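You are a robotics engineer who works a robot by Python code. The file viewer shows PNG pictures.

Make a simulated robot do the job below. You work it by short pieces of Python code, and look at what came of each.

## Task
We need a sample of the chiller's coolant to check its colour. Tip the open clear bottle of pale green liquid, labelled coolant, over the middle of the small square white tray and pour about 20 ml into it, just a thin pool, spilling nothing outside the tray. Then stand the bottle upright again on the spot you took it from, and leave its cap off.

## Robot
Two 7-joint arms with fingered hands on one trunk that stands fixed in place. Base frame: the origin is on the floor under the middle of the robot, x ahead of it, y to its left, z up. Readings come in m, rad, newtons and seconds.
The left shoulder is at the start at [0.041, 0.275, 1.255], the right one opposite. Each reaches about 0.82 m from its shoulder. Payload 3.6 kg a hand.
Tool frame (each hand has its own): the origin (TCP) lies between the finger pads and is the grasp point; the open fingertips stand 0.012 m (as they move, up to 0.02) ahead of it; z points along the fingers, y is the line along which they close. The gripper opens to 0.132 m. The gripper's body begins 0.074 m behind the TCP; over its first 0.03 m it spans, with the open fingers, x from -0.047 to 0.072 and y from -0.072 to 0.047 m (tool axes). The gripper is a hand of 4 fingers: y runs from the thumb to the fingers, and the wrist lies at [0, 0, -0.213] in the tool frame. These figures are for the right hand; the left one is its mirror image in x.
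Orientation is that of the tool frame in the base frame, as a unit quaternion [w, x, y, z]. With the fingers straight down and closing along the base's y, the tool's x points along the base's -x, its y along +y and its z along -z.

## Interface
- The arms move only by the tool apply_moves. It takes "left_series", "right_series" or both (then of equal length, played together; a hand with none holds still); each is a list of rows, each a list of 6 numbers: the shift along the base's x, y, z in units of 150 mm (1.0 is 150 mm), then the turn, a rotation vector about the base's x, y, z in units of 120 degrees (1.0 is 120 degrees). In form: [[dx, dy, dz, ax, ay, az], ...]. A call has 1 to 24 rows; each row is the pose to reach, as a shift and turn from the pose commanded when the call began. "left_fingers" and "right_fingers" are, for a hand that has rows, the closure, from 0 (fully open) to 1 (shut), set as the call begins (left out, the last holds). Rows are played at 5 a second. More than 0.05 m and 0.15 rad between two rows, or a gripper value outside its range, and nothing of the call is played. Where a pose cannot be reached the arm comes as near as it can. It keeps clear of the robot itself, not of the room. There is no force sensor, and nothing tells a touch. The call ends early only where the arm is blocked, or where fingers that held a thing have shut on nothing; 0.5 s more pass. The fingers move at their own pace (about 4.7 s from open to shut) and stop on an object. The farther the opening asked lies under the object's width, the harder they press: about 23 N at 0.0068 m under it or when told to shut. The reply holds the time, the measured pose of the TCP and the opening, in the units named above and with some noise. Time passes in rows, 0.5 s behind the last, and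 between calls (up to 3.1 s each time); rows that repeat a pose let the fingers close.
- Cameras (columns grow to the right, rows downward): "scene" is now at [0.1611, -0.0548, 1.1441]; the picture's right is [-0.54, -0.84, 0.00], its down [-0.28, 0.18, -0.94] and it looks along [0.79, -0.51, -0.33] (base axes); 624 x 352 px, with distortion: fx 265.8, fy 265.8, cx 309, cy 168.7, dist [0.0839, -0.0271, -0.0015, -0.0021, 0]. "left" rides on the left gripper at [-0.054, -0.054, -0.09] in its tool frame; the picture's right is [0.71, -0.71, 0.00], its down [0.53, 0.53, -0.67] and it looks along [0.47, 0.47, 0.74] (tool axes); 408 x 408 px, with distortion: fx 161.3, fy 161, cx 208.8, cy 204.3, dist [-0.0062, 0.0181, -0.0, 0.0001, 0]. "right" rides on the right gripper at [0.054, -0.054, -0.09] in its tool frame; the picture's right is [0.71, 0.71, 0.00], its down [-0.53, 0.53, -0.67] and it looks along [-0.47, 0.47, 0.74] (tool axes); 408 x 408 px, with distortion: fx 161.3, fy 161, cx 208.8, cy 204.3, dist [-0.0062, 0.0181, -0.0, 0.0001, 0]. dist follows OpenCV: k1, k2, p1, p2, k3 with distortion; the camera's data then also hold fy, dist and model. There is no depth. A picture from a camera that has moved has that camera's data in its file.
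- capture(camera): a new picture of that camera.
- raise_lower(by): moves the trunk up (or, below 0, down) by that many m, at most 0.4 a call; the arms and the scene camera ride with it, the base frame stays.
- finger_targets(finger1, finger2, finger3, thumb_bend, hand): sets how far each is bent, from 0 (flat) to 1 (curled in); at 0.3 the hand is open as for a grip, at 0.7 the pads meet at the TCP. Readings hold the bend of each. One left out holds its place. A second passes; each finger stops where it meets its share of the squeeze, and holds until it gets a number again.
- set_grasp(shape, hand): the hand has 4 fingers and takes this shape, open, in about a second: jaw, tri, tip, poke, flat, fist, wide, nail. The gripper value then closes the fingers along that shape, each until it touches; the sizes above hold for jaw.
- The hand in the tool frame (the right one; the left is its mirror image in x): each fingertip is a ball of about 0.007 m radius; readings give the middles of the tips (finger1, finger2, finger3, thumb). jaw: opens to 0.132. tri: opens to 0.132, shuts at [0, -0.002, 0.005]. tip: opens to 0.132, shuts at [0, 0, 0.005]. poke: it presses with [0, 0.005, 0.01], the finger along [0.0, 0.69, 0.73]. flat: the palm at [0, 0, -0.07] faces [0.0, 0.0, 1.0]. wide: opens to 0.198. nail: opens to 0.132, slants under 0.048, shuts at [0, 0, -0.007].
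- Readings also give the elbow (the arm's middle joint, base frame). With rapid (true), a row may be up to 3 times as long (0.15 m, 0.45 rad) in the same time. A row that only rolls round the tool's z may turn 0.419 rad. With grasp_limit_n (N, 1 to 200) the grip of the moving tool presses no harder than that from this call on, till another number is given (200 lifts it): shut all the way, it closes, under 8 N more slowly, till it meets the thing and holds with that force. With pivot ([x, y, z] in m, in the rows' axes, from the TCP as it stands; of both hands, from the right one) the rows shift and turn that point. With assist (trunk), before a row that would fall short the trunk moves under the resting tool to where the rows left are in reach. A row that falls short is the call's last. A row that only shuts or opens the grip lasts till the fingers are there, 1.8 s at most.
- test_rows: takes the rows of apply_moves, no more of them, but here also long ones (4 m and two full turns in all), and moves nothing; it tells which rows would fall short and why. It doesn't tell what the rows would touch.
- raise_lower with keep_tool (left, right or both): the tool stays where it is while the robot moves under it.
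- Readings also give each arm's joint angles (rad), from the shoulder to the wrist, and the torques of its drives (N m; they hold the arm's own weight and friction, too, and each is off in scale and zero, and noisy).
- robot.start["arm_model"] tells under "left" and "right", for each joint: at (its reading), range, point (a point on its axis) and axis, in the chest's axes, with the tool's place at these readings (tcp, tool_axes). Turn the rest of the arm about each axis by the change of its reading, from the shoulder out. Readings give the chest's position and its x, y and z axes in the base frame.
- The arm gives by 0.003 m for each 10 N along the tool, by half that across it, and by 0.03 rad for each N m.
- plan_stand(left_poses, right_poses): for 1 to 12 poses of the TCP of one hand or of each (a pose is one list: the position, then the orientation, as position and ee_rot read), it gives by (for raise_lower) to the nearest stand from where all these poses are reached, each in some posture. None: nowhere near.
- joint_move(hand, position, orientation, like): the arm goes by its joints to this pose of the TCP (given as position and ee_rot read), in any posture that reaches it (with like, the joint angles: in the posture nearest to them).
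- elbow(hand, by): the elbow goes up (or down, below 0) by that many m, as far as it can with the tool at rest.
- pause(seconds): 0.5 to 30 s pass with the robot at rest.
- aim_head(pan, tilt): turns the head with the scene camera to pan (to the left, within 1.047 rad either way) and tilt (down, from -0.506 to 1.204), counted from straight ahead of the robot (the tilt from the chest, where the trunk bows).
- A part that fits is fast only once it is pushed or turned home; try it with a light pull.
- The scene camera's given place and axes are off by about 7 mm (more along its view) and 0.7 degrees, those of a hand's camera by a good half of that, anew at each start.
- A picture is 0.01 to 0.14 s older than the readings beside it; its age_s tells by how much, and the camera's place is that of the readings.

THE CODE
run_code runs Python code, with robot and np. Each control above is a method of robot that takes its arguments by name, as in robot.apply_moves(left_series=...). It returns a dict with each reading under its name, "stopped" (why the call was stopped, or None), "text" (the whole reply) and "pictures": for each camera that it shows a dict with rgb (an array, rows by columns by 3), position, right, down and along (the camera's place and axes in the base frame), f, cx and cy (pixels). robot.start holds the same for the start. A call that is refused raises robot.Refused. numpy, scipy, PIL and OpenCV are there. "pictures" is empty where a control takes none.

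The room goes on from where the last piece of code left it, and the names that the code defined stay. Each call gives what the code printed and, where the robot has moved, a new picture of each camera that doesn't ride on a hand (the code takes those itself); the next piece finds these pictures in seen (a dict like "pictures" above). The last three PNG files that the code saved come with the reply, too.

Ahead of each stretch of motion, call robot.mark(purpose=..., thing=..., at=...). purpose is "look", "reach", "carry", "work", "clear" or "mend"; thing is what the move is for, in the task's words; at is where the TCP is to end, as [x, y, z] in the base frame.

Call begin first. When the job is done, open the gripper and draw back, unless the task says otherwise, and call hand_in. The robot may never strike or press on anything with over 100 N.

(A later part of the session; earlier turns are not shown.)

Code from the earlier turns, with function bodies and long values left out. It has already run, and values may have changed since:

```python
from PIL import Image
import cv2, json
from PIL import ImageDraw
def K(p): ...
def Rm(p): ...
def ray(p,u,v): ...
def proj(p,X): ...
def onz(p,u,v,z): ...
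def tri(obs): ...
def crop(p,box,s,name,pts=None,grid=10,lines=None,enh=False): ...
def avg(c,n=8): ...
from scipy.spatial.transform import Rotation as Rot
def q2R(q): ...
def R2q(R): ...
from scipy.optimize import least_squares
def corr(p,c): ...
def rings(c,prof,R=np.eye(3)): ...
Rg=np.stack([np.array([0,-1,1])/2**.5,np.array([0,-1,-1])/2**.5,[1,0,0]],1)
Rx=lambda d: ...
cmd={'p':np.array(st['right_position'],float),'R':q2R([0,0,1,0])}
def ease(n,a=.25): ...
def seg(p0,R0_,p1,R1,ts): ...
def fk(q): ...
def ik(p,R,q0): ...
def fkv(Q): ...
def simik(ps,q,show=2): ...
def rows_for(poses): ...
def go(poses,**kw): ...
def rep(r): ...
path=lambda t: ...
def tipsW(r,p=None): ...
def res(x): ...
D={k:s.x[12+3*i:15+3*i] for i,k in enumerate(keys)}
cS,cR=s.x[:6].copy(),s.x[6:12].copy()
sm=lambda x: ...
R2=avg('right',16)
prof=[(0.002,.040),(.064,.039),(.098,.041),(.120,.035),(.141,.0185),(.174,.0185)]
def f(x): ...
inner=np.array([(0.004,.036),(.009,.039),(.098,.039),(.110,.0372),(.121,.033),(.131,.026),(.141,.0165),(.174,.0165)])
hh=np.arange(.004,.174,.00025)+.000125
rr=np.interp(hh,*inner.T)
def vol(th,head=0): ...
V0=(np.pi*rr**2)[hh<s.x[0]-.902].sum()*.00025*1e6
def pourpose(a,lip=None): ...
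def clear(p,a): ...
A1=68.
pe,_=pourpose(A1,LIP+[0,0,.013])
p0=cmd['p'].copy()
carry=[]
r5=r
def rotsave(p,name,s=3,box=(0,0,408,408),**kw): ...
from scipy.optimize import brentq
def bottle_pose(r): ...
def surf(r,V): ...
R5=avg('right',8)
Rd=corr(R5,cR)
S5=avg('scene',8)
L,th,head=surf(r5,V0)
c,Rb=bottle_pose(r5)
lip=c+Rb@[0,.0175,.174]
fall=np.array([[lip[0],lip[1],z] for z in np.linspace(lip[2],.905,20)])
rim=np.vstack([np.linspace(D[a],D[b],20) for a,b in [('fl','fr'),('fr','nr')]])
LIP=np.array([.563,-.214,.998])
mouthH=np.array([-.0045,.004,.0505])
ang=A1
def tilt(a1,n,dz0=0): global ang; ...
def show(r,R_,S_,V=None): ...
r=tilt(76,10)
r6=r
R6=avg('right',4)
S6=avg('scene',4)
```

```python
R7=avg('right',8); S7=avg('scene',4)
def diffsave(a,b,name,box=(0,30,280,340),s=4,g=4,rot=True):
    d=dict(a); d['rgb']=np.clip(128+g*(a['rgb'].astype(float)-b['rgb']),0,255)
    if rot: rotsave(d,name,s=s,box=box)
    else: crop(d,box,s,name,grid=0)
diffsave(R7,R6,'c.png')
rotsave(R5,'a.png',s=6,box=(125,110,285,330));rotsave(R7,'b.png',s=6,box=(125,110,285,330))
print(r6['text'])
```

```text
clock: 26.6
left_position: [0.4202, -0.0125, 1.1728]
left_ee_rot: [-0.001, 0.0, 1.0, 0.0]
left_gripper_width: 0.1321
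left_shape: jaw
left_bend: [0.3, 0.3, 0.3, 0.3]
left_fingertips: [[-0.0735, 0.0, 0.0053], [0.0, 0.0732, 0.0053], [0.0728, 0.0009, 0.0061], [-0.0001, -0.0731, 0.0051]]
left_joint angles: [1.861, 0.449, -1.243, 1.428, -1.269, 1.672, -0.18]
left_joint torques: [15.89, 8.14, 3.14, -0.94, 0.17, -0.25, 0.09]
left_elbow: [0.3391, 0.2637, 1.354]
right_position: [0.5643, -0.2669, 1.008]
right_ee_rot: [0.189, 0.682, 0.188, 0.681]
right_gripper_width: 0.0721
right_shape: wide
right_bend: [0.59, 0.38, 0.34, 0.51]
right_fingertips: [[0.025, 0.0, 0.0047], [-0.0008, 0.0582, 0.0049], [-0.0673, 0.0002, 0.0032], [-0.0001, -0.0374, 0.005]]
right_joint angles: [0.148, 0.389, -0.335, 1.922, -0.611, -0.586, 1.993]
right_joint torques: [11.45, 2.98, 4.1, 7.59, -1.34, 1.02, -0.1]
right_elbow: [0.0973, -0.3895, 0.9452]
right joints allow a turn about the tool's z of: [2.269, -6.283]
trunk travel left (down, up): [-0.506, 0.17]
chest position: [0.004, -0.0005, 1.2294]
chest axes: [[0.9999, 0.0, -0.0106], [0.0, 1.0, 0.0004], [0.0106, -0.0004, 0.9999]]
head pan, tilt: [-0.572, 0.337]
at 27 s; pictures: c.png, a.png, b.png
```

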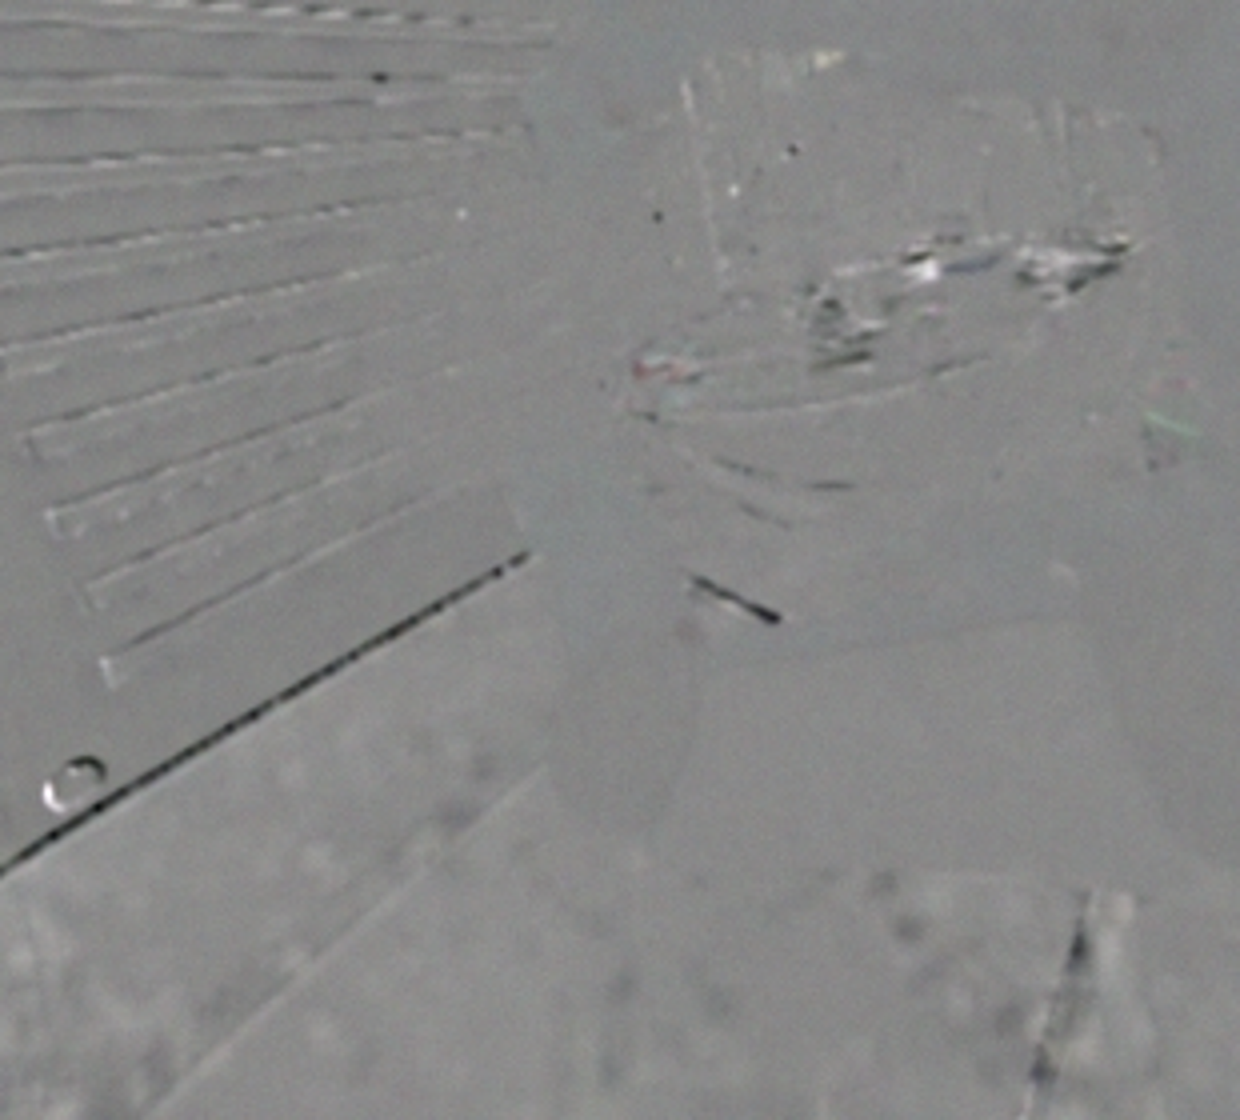

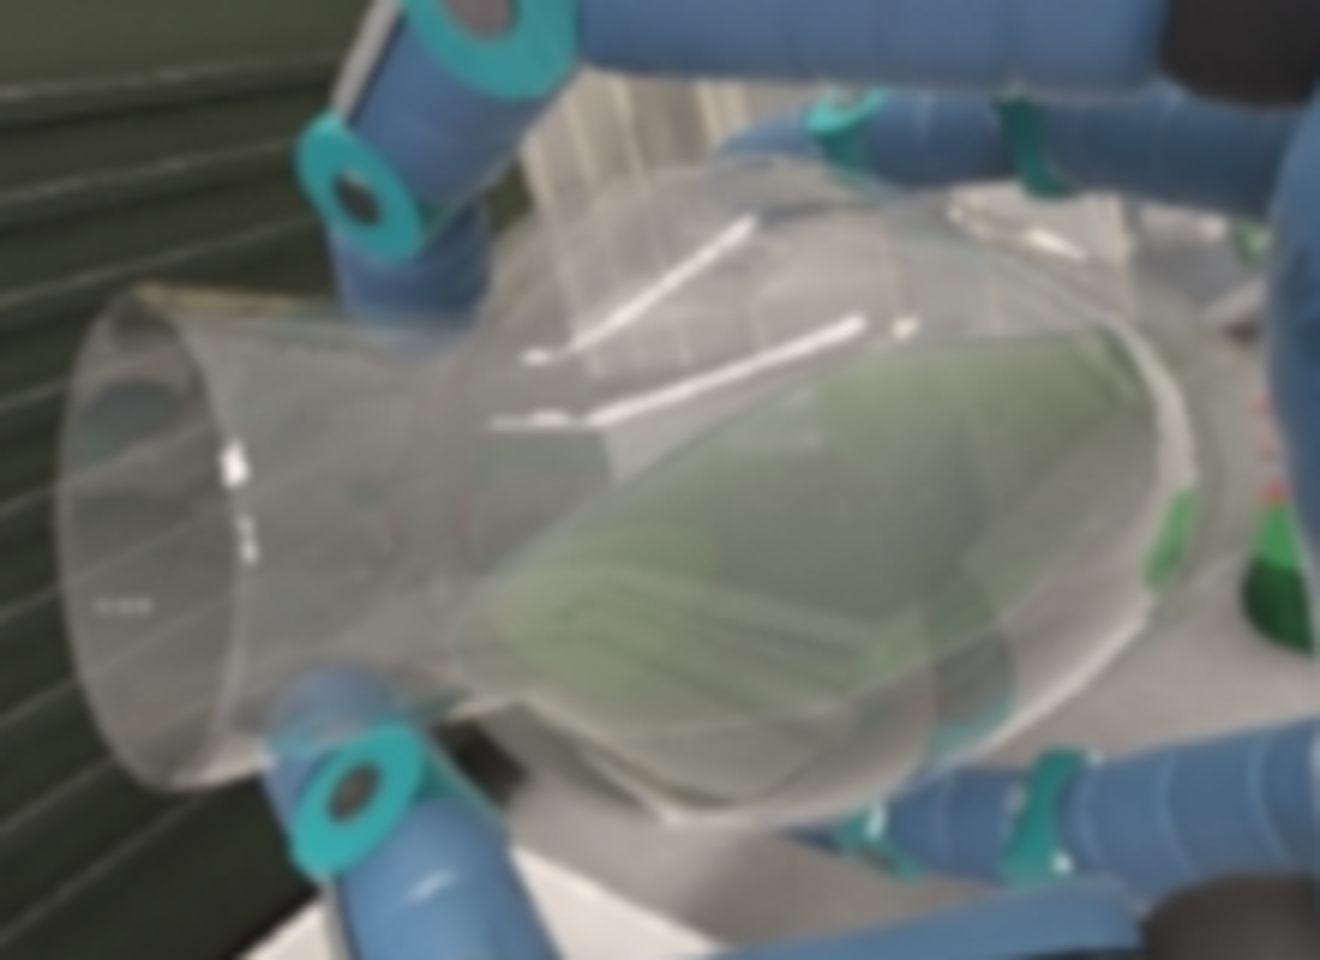

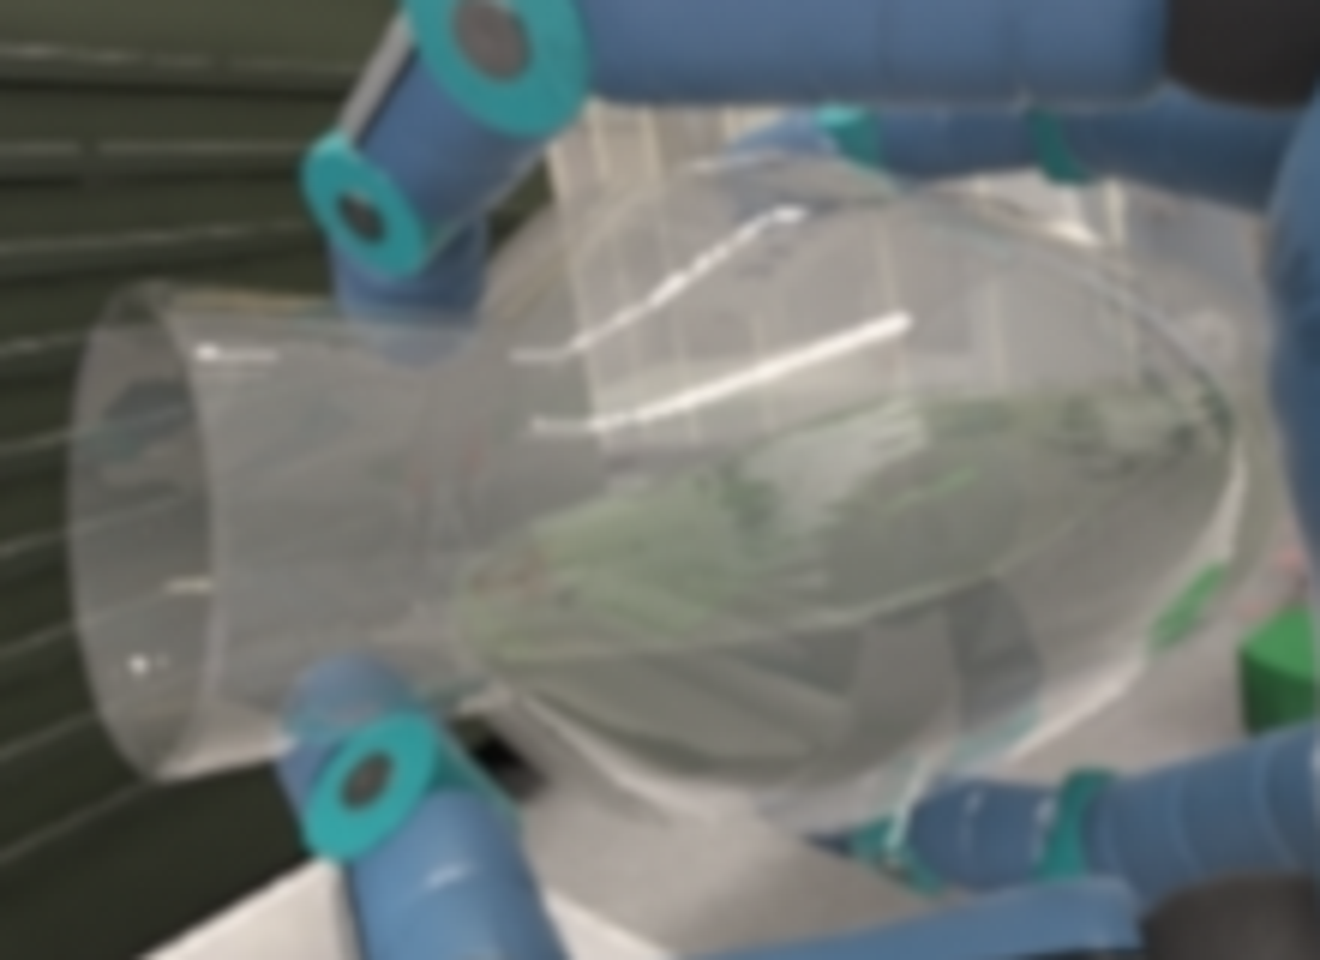

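```python
def unrot(pts,box=(125,110,285,330),s=6): return [(box[2]-Y/s-.5,box[1]+X/s-.5) for X,Y in pts]
def uncrop(pts,box,s): return [(box[0]+X/s-.5,box[1]+Y/s-.5) for X,Y in pts]
OBS={'2':(R2,uncrop([(183,303),(230,248),(300,224),(385,217),(470,224),(580,295),(300,358),(380,366),(470,358),(220,337)],(130,80),5),
       uncrop([(200,410),(222,520),(185,577),(140,640),(122,720),(117,790),(135,880),(185,1000),(545,500),(590,580),(638,655),(660,760),(645,860),(600,985),(240,1115),(300,1190),(480,1180),(545,1105)],(130,80),5)),
 '5':(R5,unrot([(57,520),(70,400),(100,320),(140,287),(200,345),(238,470),(243,600),(222,735),(175,790),(115,750),(72,640)]),
       unrot([(250,297),(330,308),(235,778),(470,716),(520,232),(600,182),(700,160),(780,163),(950,210),(1080,270),(540,775),(670,822),(750,823),(900,790),(1020,730),(1243,480),(1225,380),(1200,580)])),
 '7':(R7,unrot([(68,520),(80,380),(110,305),(150,280),(185,340),(213,520),(205,690),(165,778),(120,740),(80,640)]),
       unrot([(250,293),(330,303),(230,767),(480,703),(510,240),(600,180),(700,158),(780,153),(950,190),(1100,255),(560,770),(680,818),(780,825),(900,808),(1000,765),(1130,692),(1280,500),(1240,595)]))}
HK=np.array([0,.006,.096,.110,.122,.132,.142,.174]); hs=np.linspace(0,.174,175)
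def silres(p,mouth,ax,mp,sp,RK):
    out=[];rr_=np.interp(hs,HK,RK); C=mouth+np.outer(hs-.174,ax)
    for u,v in sp:
        d=ray(p,u,v); t=((C-p['position'])@ax)/(d@ax); X=p['position']+np.outer(t,d)
        e=np.linalg.norm(X-C,axis=1)-rr_; i=e.argmin(); out.append(e[i]/t[i]*161)
    e1=np.cross(ax,[1,0,0]);e1/=np.linalg.norm(e1);e2=np.cross(ax,e1);a=np.linspace(0,2*np.pi,720)
    E=proj(p,mouth+RK[-1]*(np.outer(np.cos(a),e1)+np.outer(np.sin(a),e2))).astype(np.float32)
    out+=[cv2.pointPolygonTest(E,(float(u),float(v)),True) for u,v in mp]
    return np.array(out)
def mk(x,Rh): return x[:3],Rh@Rot.from_rotvec([x[3],x[4],0]).as_matrix()[:,2]
RH={'2':np.eye(3),'5':q2R(r5['right_ee_rot'])@Rg.T,'7':q2R(r6['right_ee_rot'])@Rg.T}
PH={'5':np.array(r5['right_position']),'7':np.array(r6['right_position'])}
def RKf(x): return np.array([x[0]-.003,x[0],x[0],x[1],x[2],x[3],x[4],x[4]])
def f(x):
    RK=RKf(x); out=[(x[:5]-[.041,.039,.035,.028,.0188])/.001,(x[5:8]-[.5787,-.3692,1.076])/.001]
    out.append(silres(corr(R2,cR),x[5:8],np.array([0,0,1.]),*OBS['2'][1:],RK))
    for i,k in enumerate('57'): out.append(silres(corr(OBS[k][0],cR),*mk(x[8+5*i:13+5*i],RH[k]),*OBS[k][1:],RK))
    return np.concatenate(out)
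x0=np.r_[.041,.039,.035,.028,.0188,.5787,-.3692,1.076,PH['5']+RH['5']@mouthH,0,0,PH['7']+RH['7']@mouthH,0,0]
s=least_squares(lambda y:f(x0+y-1),np.ones(18),diff_step=1e-4,x_scale=.01); x=x0+s.x-1; print(x[:8],np.sqrt(np.mean(s.fun**2))); RK=RKf(x)
for i,k in enumerate('57'):
    mo,ax=mk(x[8+5*i:13+5*i],RH[k]); print(k,'mouthH',RH[k].T@(mo-PH[k]),'rot',np.degrees(x[11+5*i:13+5*i]),'tilt',np.degrees(np.arccos(ax[2])))
x7=x[13:18]
```

```text
[ 0.0418  0.0401  0.0358  0.0275  0.0192  0.5797 -0.3688  1.0762] 0.8052916042266753
5 mouthH [-0.0033  0.0037  0.0493] rot [-1.3977 -2.3214] tilt 69.16064457051137
7 mouthH [-0.0035  0.0039  0.0483] rot [-1.5732  1.0395] tilt 77.49900862793386
at 27 s; pictures: none, as the robot has not moved
```

```python
mouthH=np.array([-.0035,.0039,.0483]); RbH=Rot.from_rotvec([x7[3],x7[4],0]).as_matrix()
def bottle_pose(r):
    Rh=q2R(r['right_ee_rot'])@Rg.T; Rb=Rh@RbH
    mouth=np.array(r['right_position'])+Rh@mouthH
    return mouth-Rb[:,2]*.174,Rb
r=tilt(78,4); rep(r); r8=r
R8=avg('right',3);S8=avg('scene',2); show(r,R8,S8)
```

```text
t 28.5 stopped None pos [0.5635, -0.2673, 1.0099] err [-0.0005  0.0002  0.0028] roterr deg [ 0.0517  0.1324 -0.1237]
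w 0.0721 tips [[0.025, 0.0, 0.0047], [-0.0008, 0.0582, 0.0049], [-0.0673, 0.0002, 0.0032], [-0.0001, -0.0374, 0.005]] q [0.155, 0.4, -0.342, 1.923, -0.613, -0.599, 1.972] tq [10.96, 3.52, 4.45, 7.14, -1.23, 1.2, -0.09] elbow [0.0976, -0.3939, 0.9491] []
tilt 79.52602557121575 head -0.0013239929159814979 lip [ 0.5601 -0.2161  0.999 ]
at 29 s; pictures: scene, a.png, b.png, c.png
```

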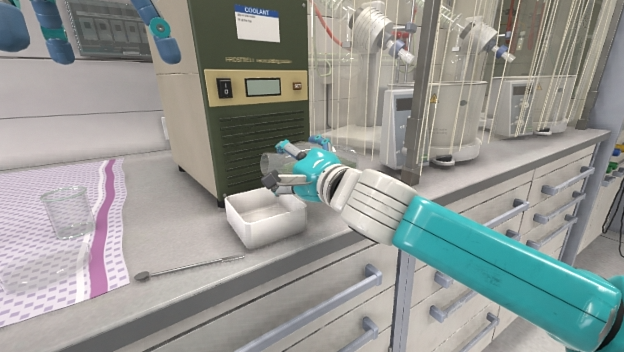

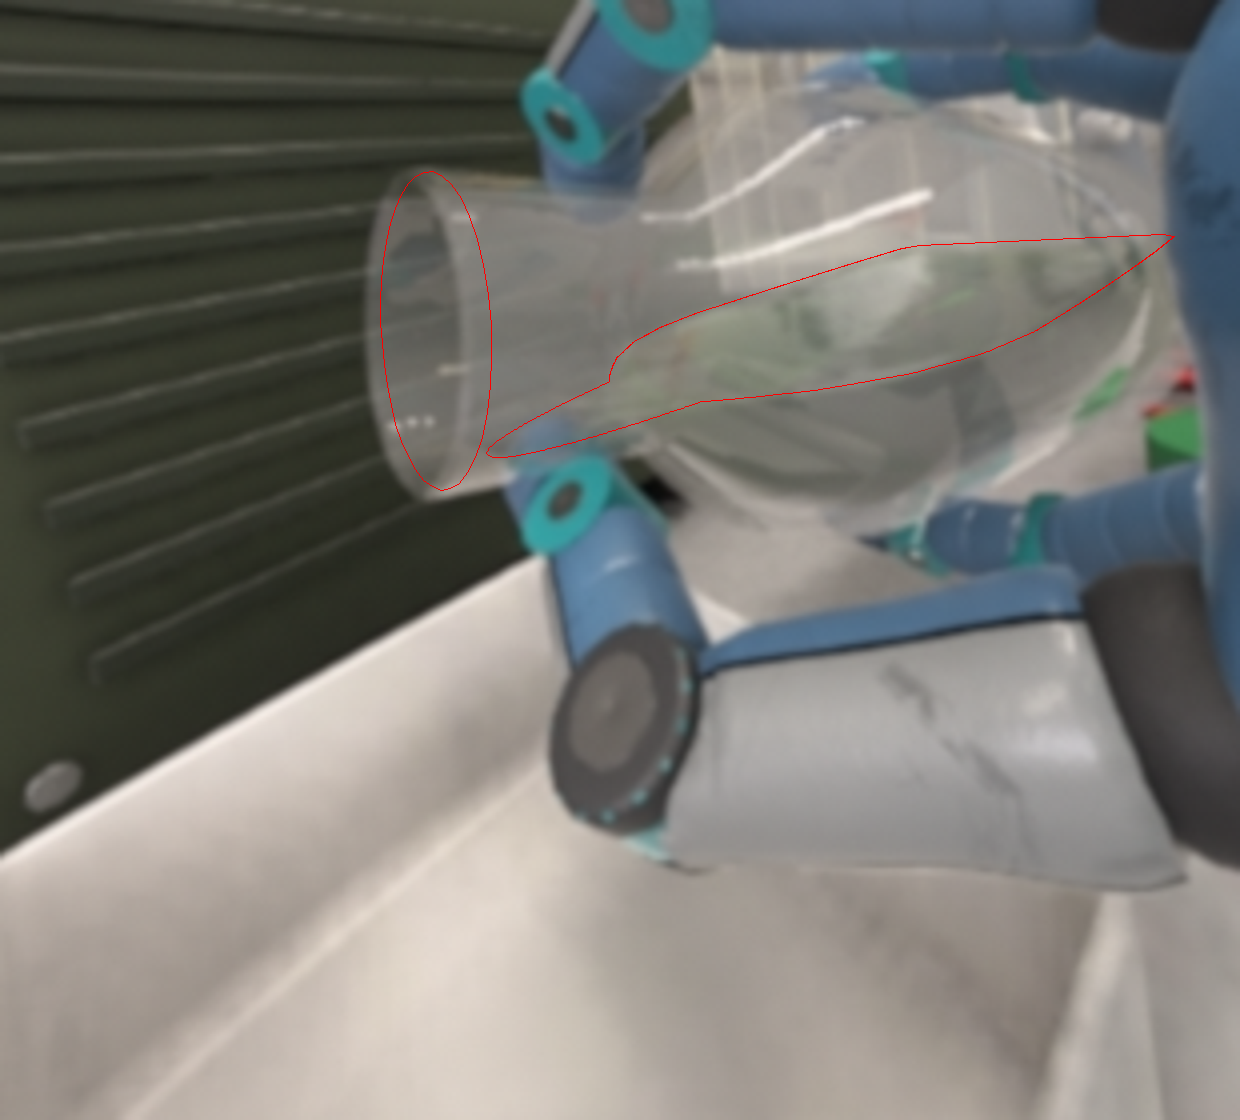

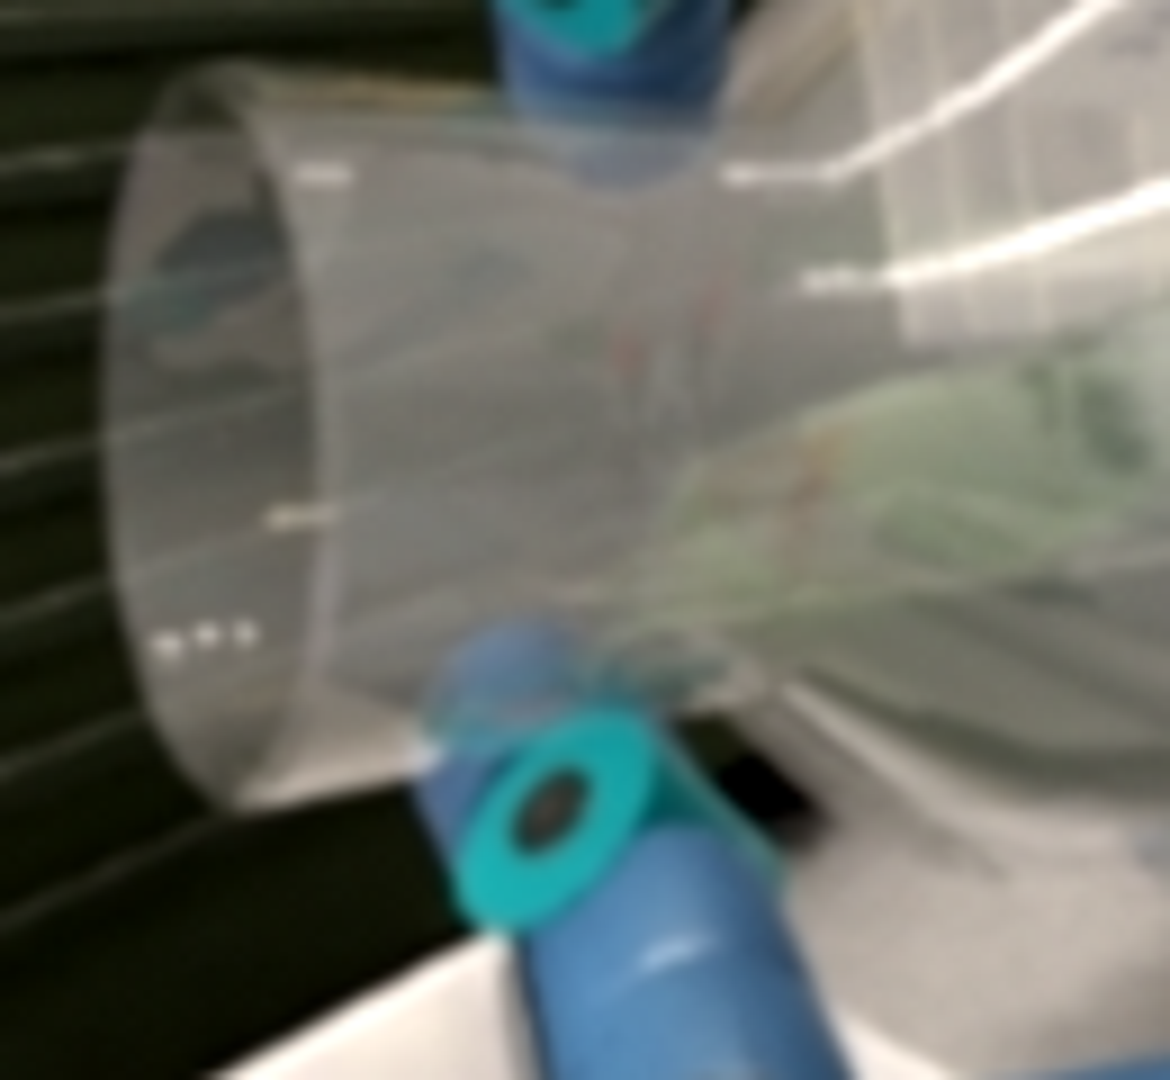

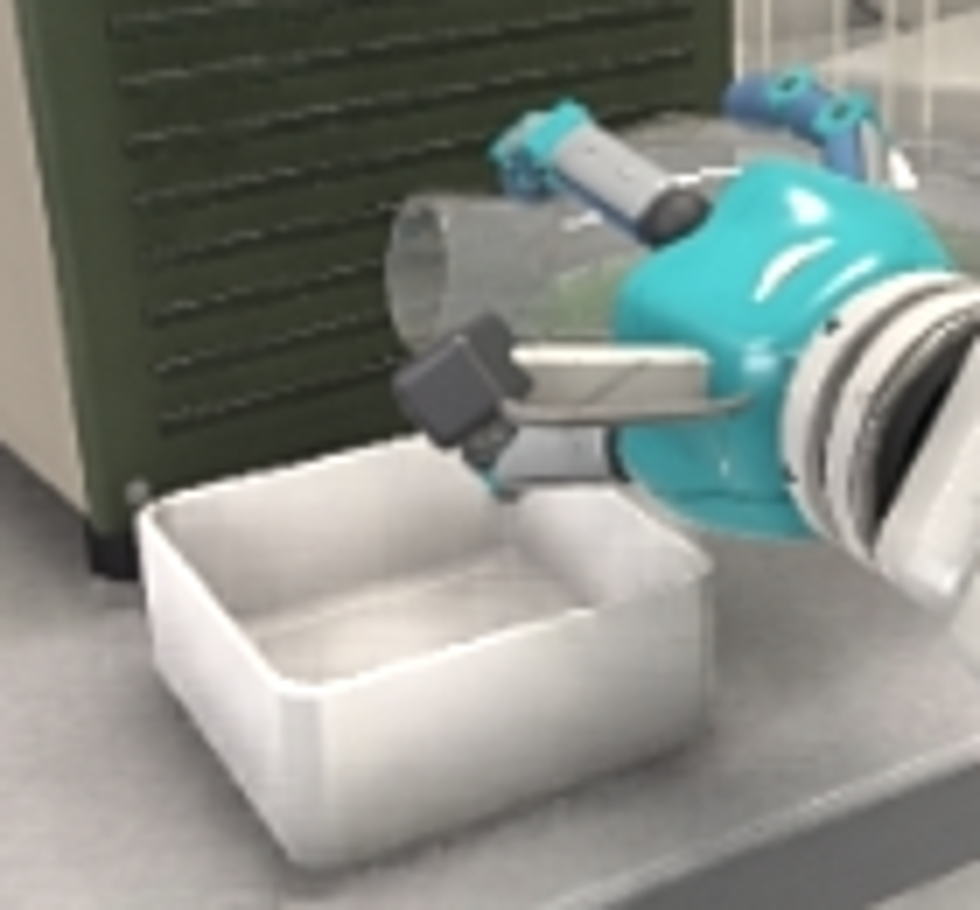

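```python
FR=[]
def snap():
    c=robot.capture(camera='right'); p=c['pictures']['right']; a=p['rgb'].astype(float)
    strip=a[122:153,143:151].mean((1,2)); fl=a[150:200,3:45].mean((0,1))
    FR.append((ang,p)); return strip,fl
b_strip,b_fl=snap(); print(np.round(b_strip),b_fl)
def chk():
    s_,fl=snap(); d=np.abs(s_-b_strip).max(); g=(fl[1]-fl[0])-(b_fl[1]-b_fl[0]); return round(d,1),round(g,1)
for a in [78.5,79,79.4,79.8]:
    r=tilt(a,1); c=[chk() for _ in range(2)]
    print(a,r['clock'],round(surf(r,V0)[1],2),r['right_gripper_width'],c)
    if max(x[0] for x in c)>7 or c[-1][1]>3: break
S9=avg('scene',1); show(r,FR[-1][1],S9)
```

```text
[46. 45. 44. 43. 43. 42. 41. 40. 39. 40. 40. 40. 41. 40. 41. 41. 42. 41.
 42. 42. 42. 43. 42. 43. 43. 43. 44. 44. 43. 43. 43.] [196.8476 187.8781 177.7529]
78.5 29.5 80.04 0.0721 [(np.float64(3.3), np.float64(0.4)), (np.float64(5.1), np.float64(0.4))]
79 30.3 80.7 0.0721 [(np.float64(2.5), np.float64(0.3)), (np.float64(6.8), np.float64(0.9))]
79.4 30.9 80.7 0.0721 [(np.float64(2.6), np.float64(0.1)), (np.float64(3.0), np.float64(0.0))]
79.8 31.3 81.14 0.0721 [(np.float64(4.1), np.float64(0.0)), (np.float64(13.5), np.float64(0.5))]
tilt 81.1407835472491 head 0.0015506251475093118 lip [ 0.5601 -0.2147  0.9982]
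at 32 s; pictures: scene, a.png, b.png, c.png
```

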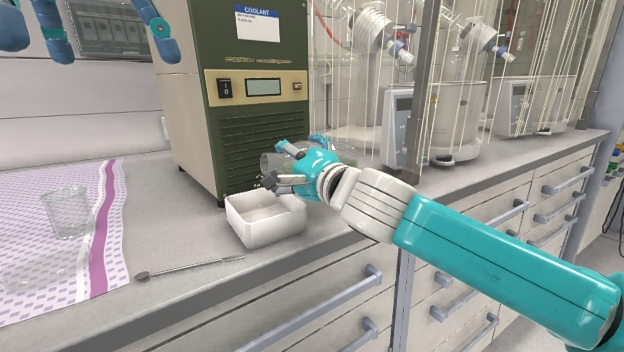

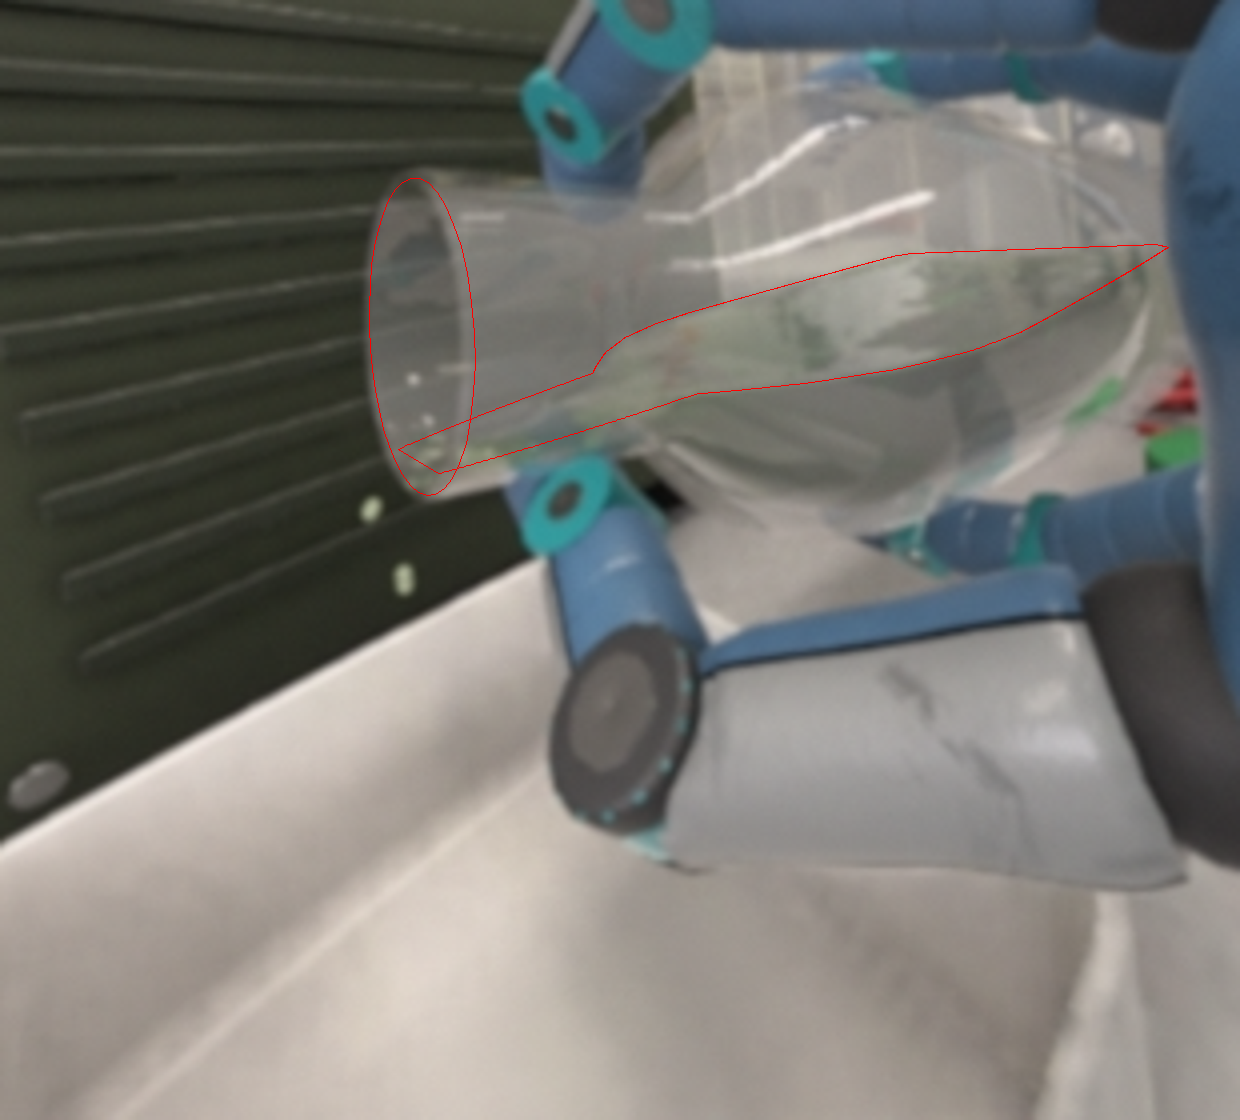

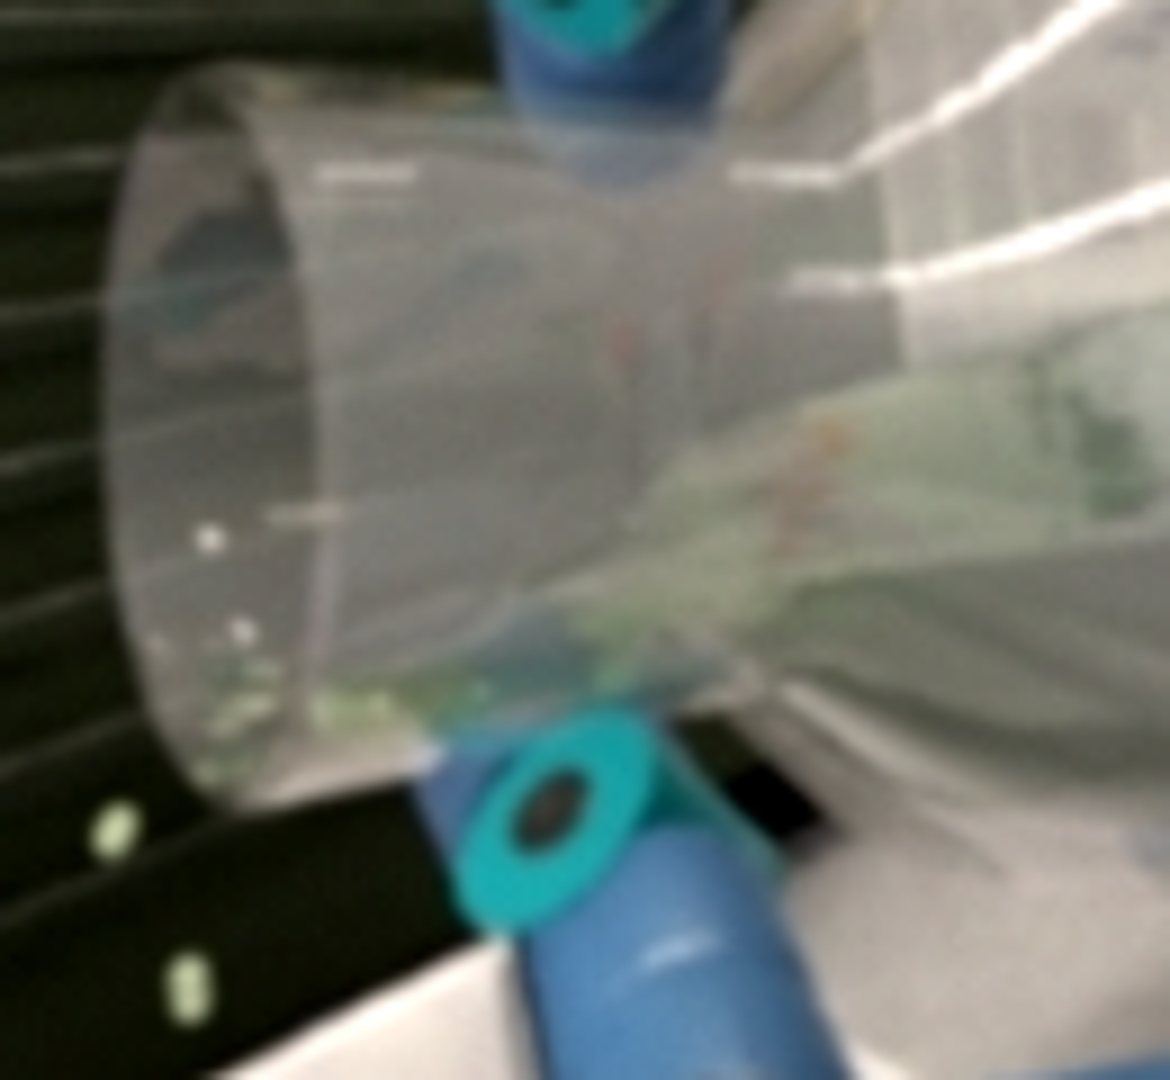

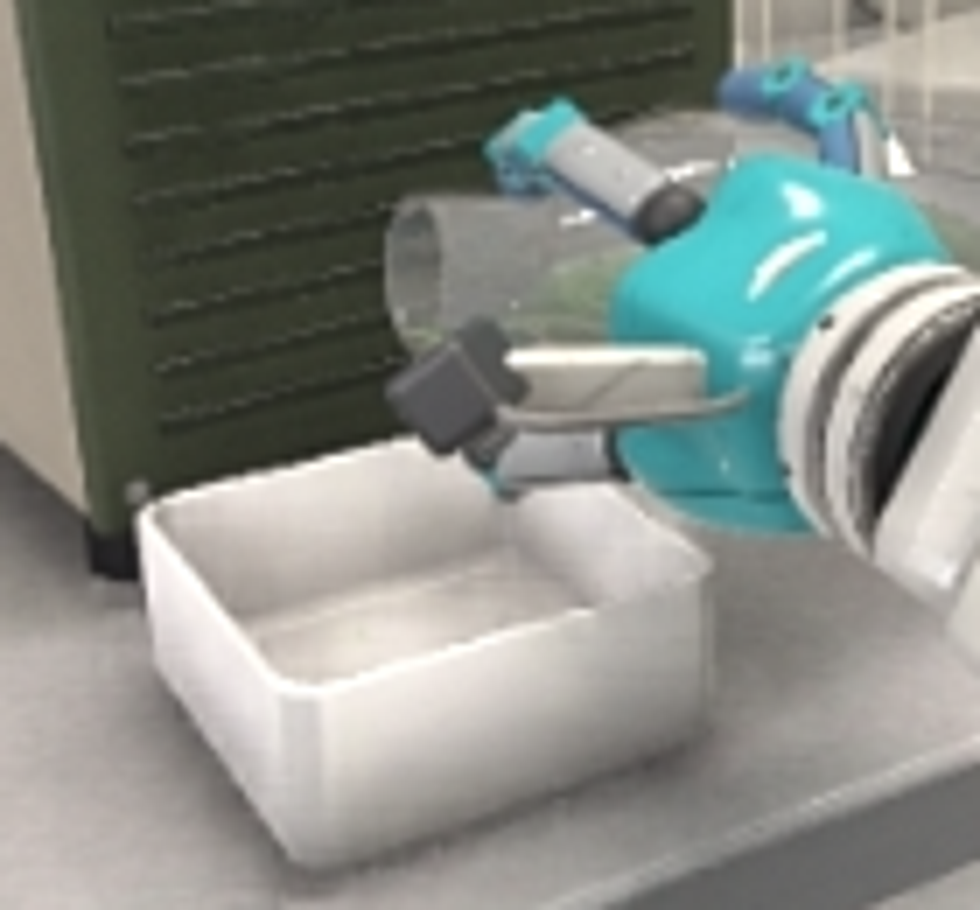

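```python
for _ in range(3): snap()
def sheet(frs,name,box=(0,100,190,215),s=3,cols=4):
    ims=[]
    for a,p in frs:
        rotsave(p,'tmp.png',s=s,box=box); im=Image.open('tmp.png').copy(); ImageDraw.Draw(im).text((4,4),str(a),fill='yellow'); ims.append(im)
    w,h=ims[0].size; rows=(len(ims)+cols-1)//cols; o=Image.new('RGB',(w*cols,h*rows))
    for i,im in enumerate(ims): o.paste(im,(i%cols*w,i//cols*h))
    import os; os.remove('tmp.png'); o.save(name)
sheet(FR[2:],'a.png',cols=5)
def camroll(p): return np.degrees(np.arctan2(p['right'][2],-p['right'][1]))
print([(a,round(camroll(p),2)) for a,p in FR])
```

```text
[(78, np.float64(77.96)), (78.5, np.float64(78.5)), (78.5, np.float64(78.5)), (79, np.float64(79.08)), (79, np.float64(79.09)), (79.4, np.float64(79.08)), (79.4, np.float64(79.08)), (79.8, np.float64(79.56)), (79.8, np.float64(79.56)), (79.8, np.float64(79.59)), (79.8, np.float64(79.59)), (79.8, np.float64(79.59))]
at 33 s; pictures: a.png
```

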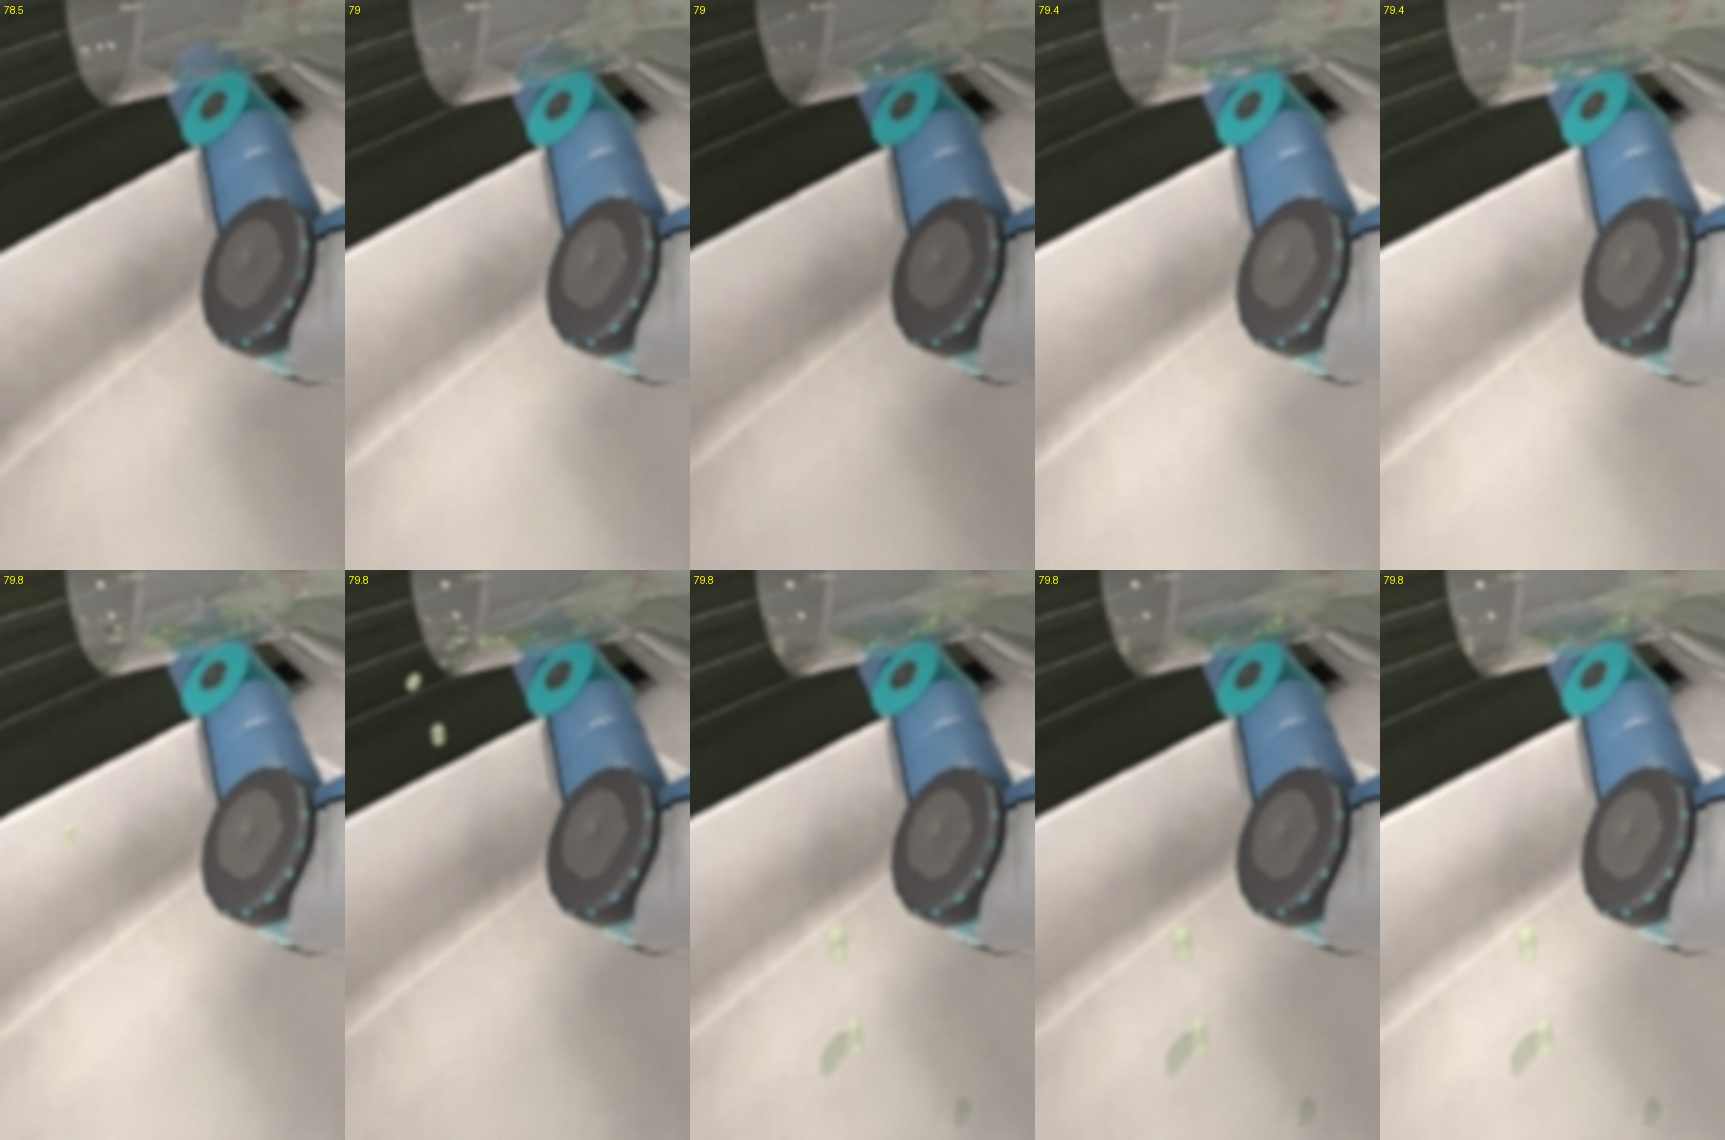

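```python
base=FR[-1][1]; n0=len(FR); TS=[]
r=tilt(80.8,1); snap(); TS.append(r['clock']); print(r['clock'],camroll(FR[-1][1]),r['right_gripper_width'])
for i in range(4):
    r=robot.pause(seconds=.6); snap(); TS.append(r['clock']); print(r['clock'],camroll(FR[-1][1]),r['right_gripper_width'])
S9=avg('scene',1); show(r,FR[-1][1],S9)
sheet(FR[n0:],'b.png',cols=5)
```

```text
33.4 80.71193449165277 0.0721
34.2 80.68839136147415 0.0721
35.0 80.70535481609159 0.0721
35.7 80.70535481609159 0.0721
36.5 80.69970014840911 0.0721
tilt 82.31922893760932 head 0.003613159320231118 lip [ 0.56   -0.2161  0.9992]
at 37 s; pictures: scene, a.png, c.png, b.png
```

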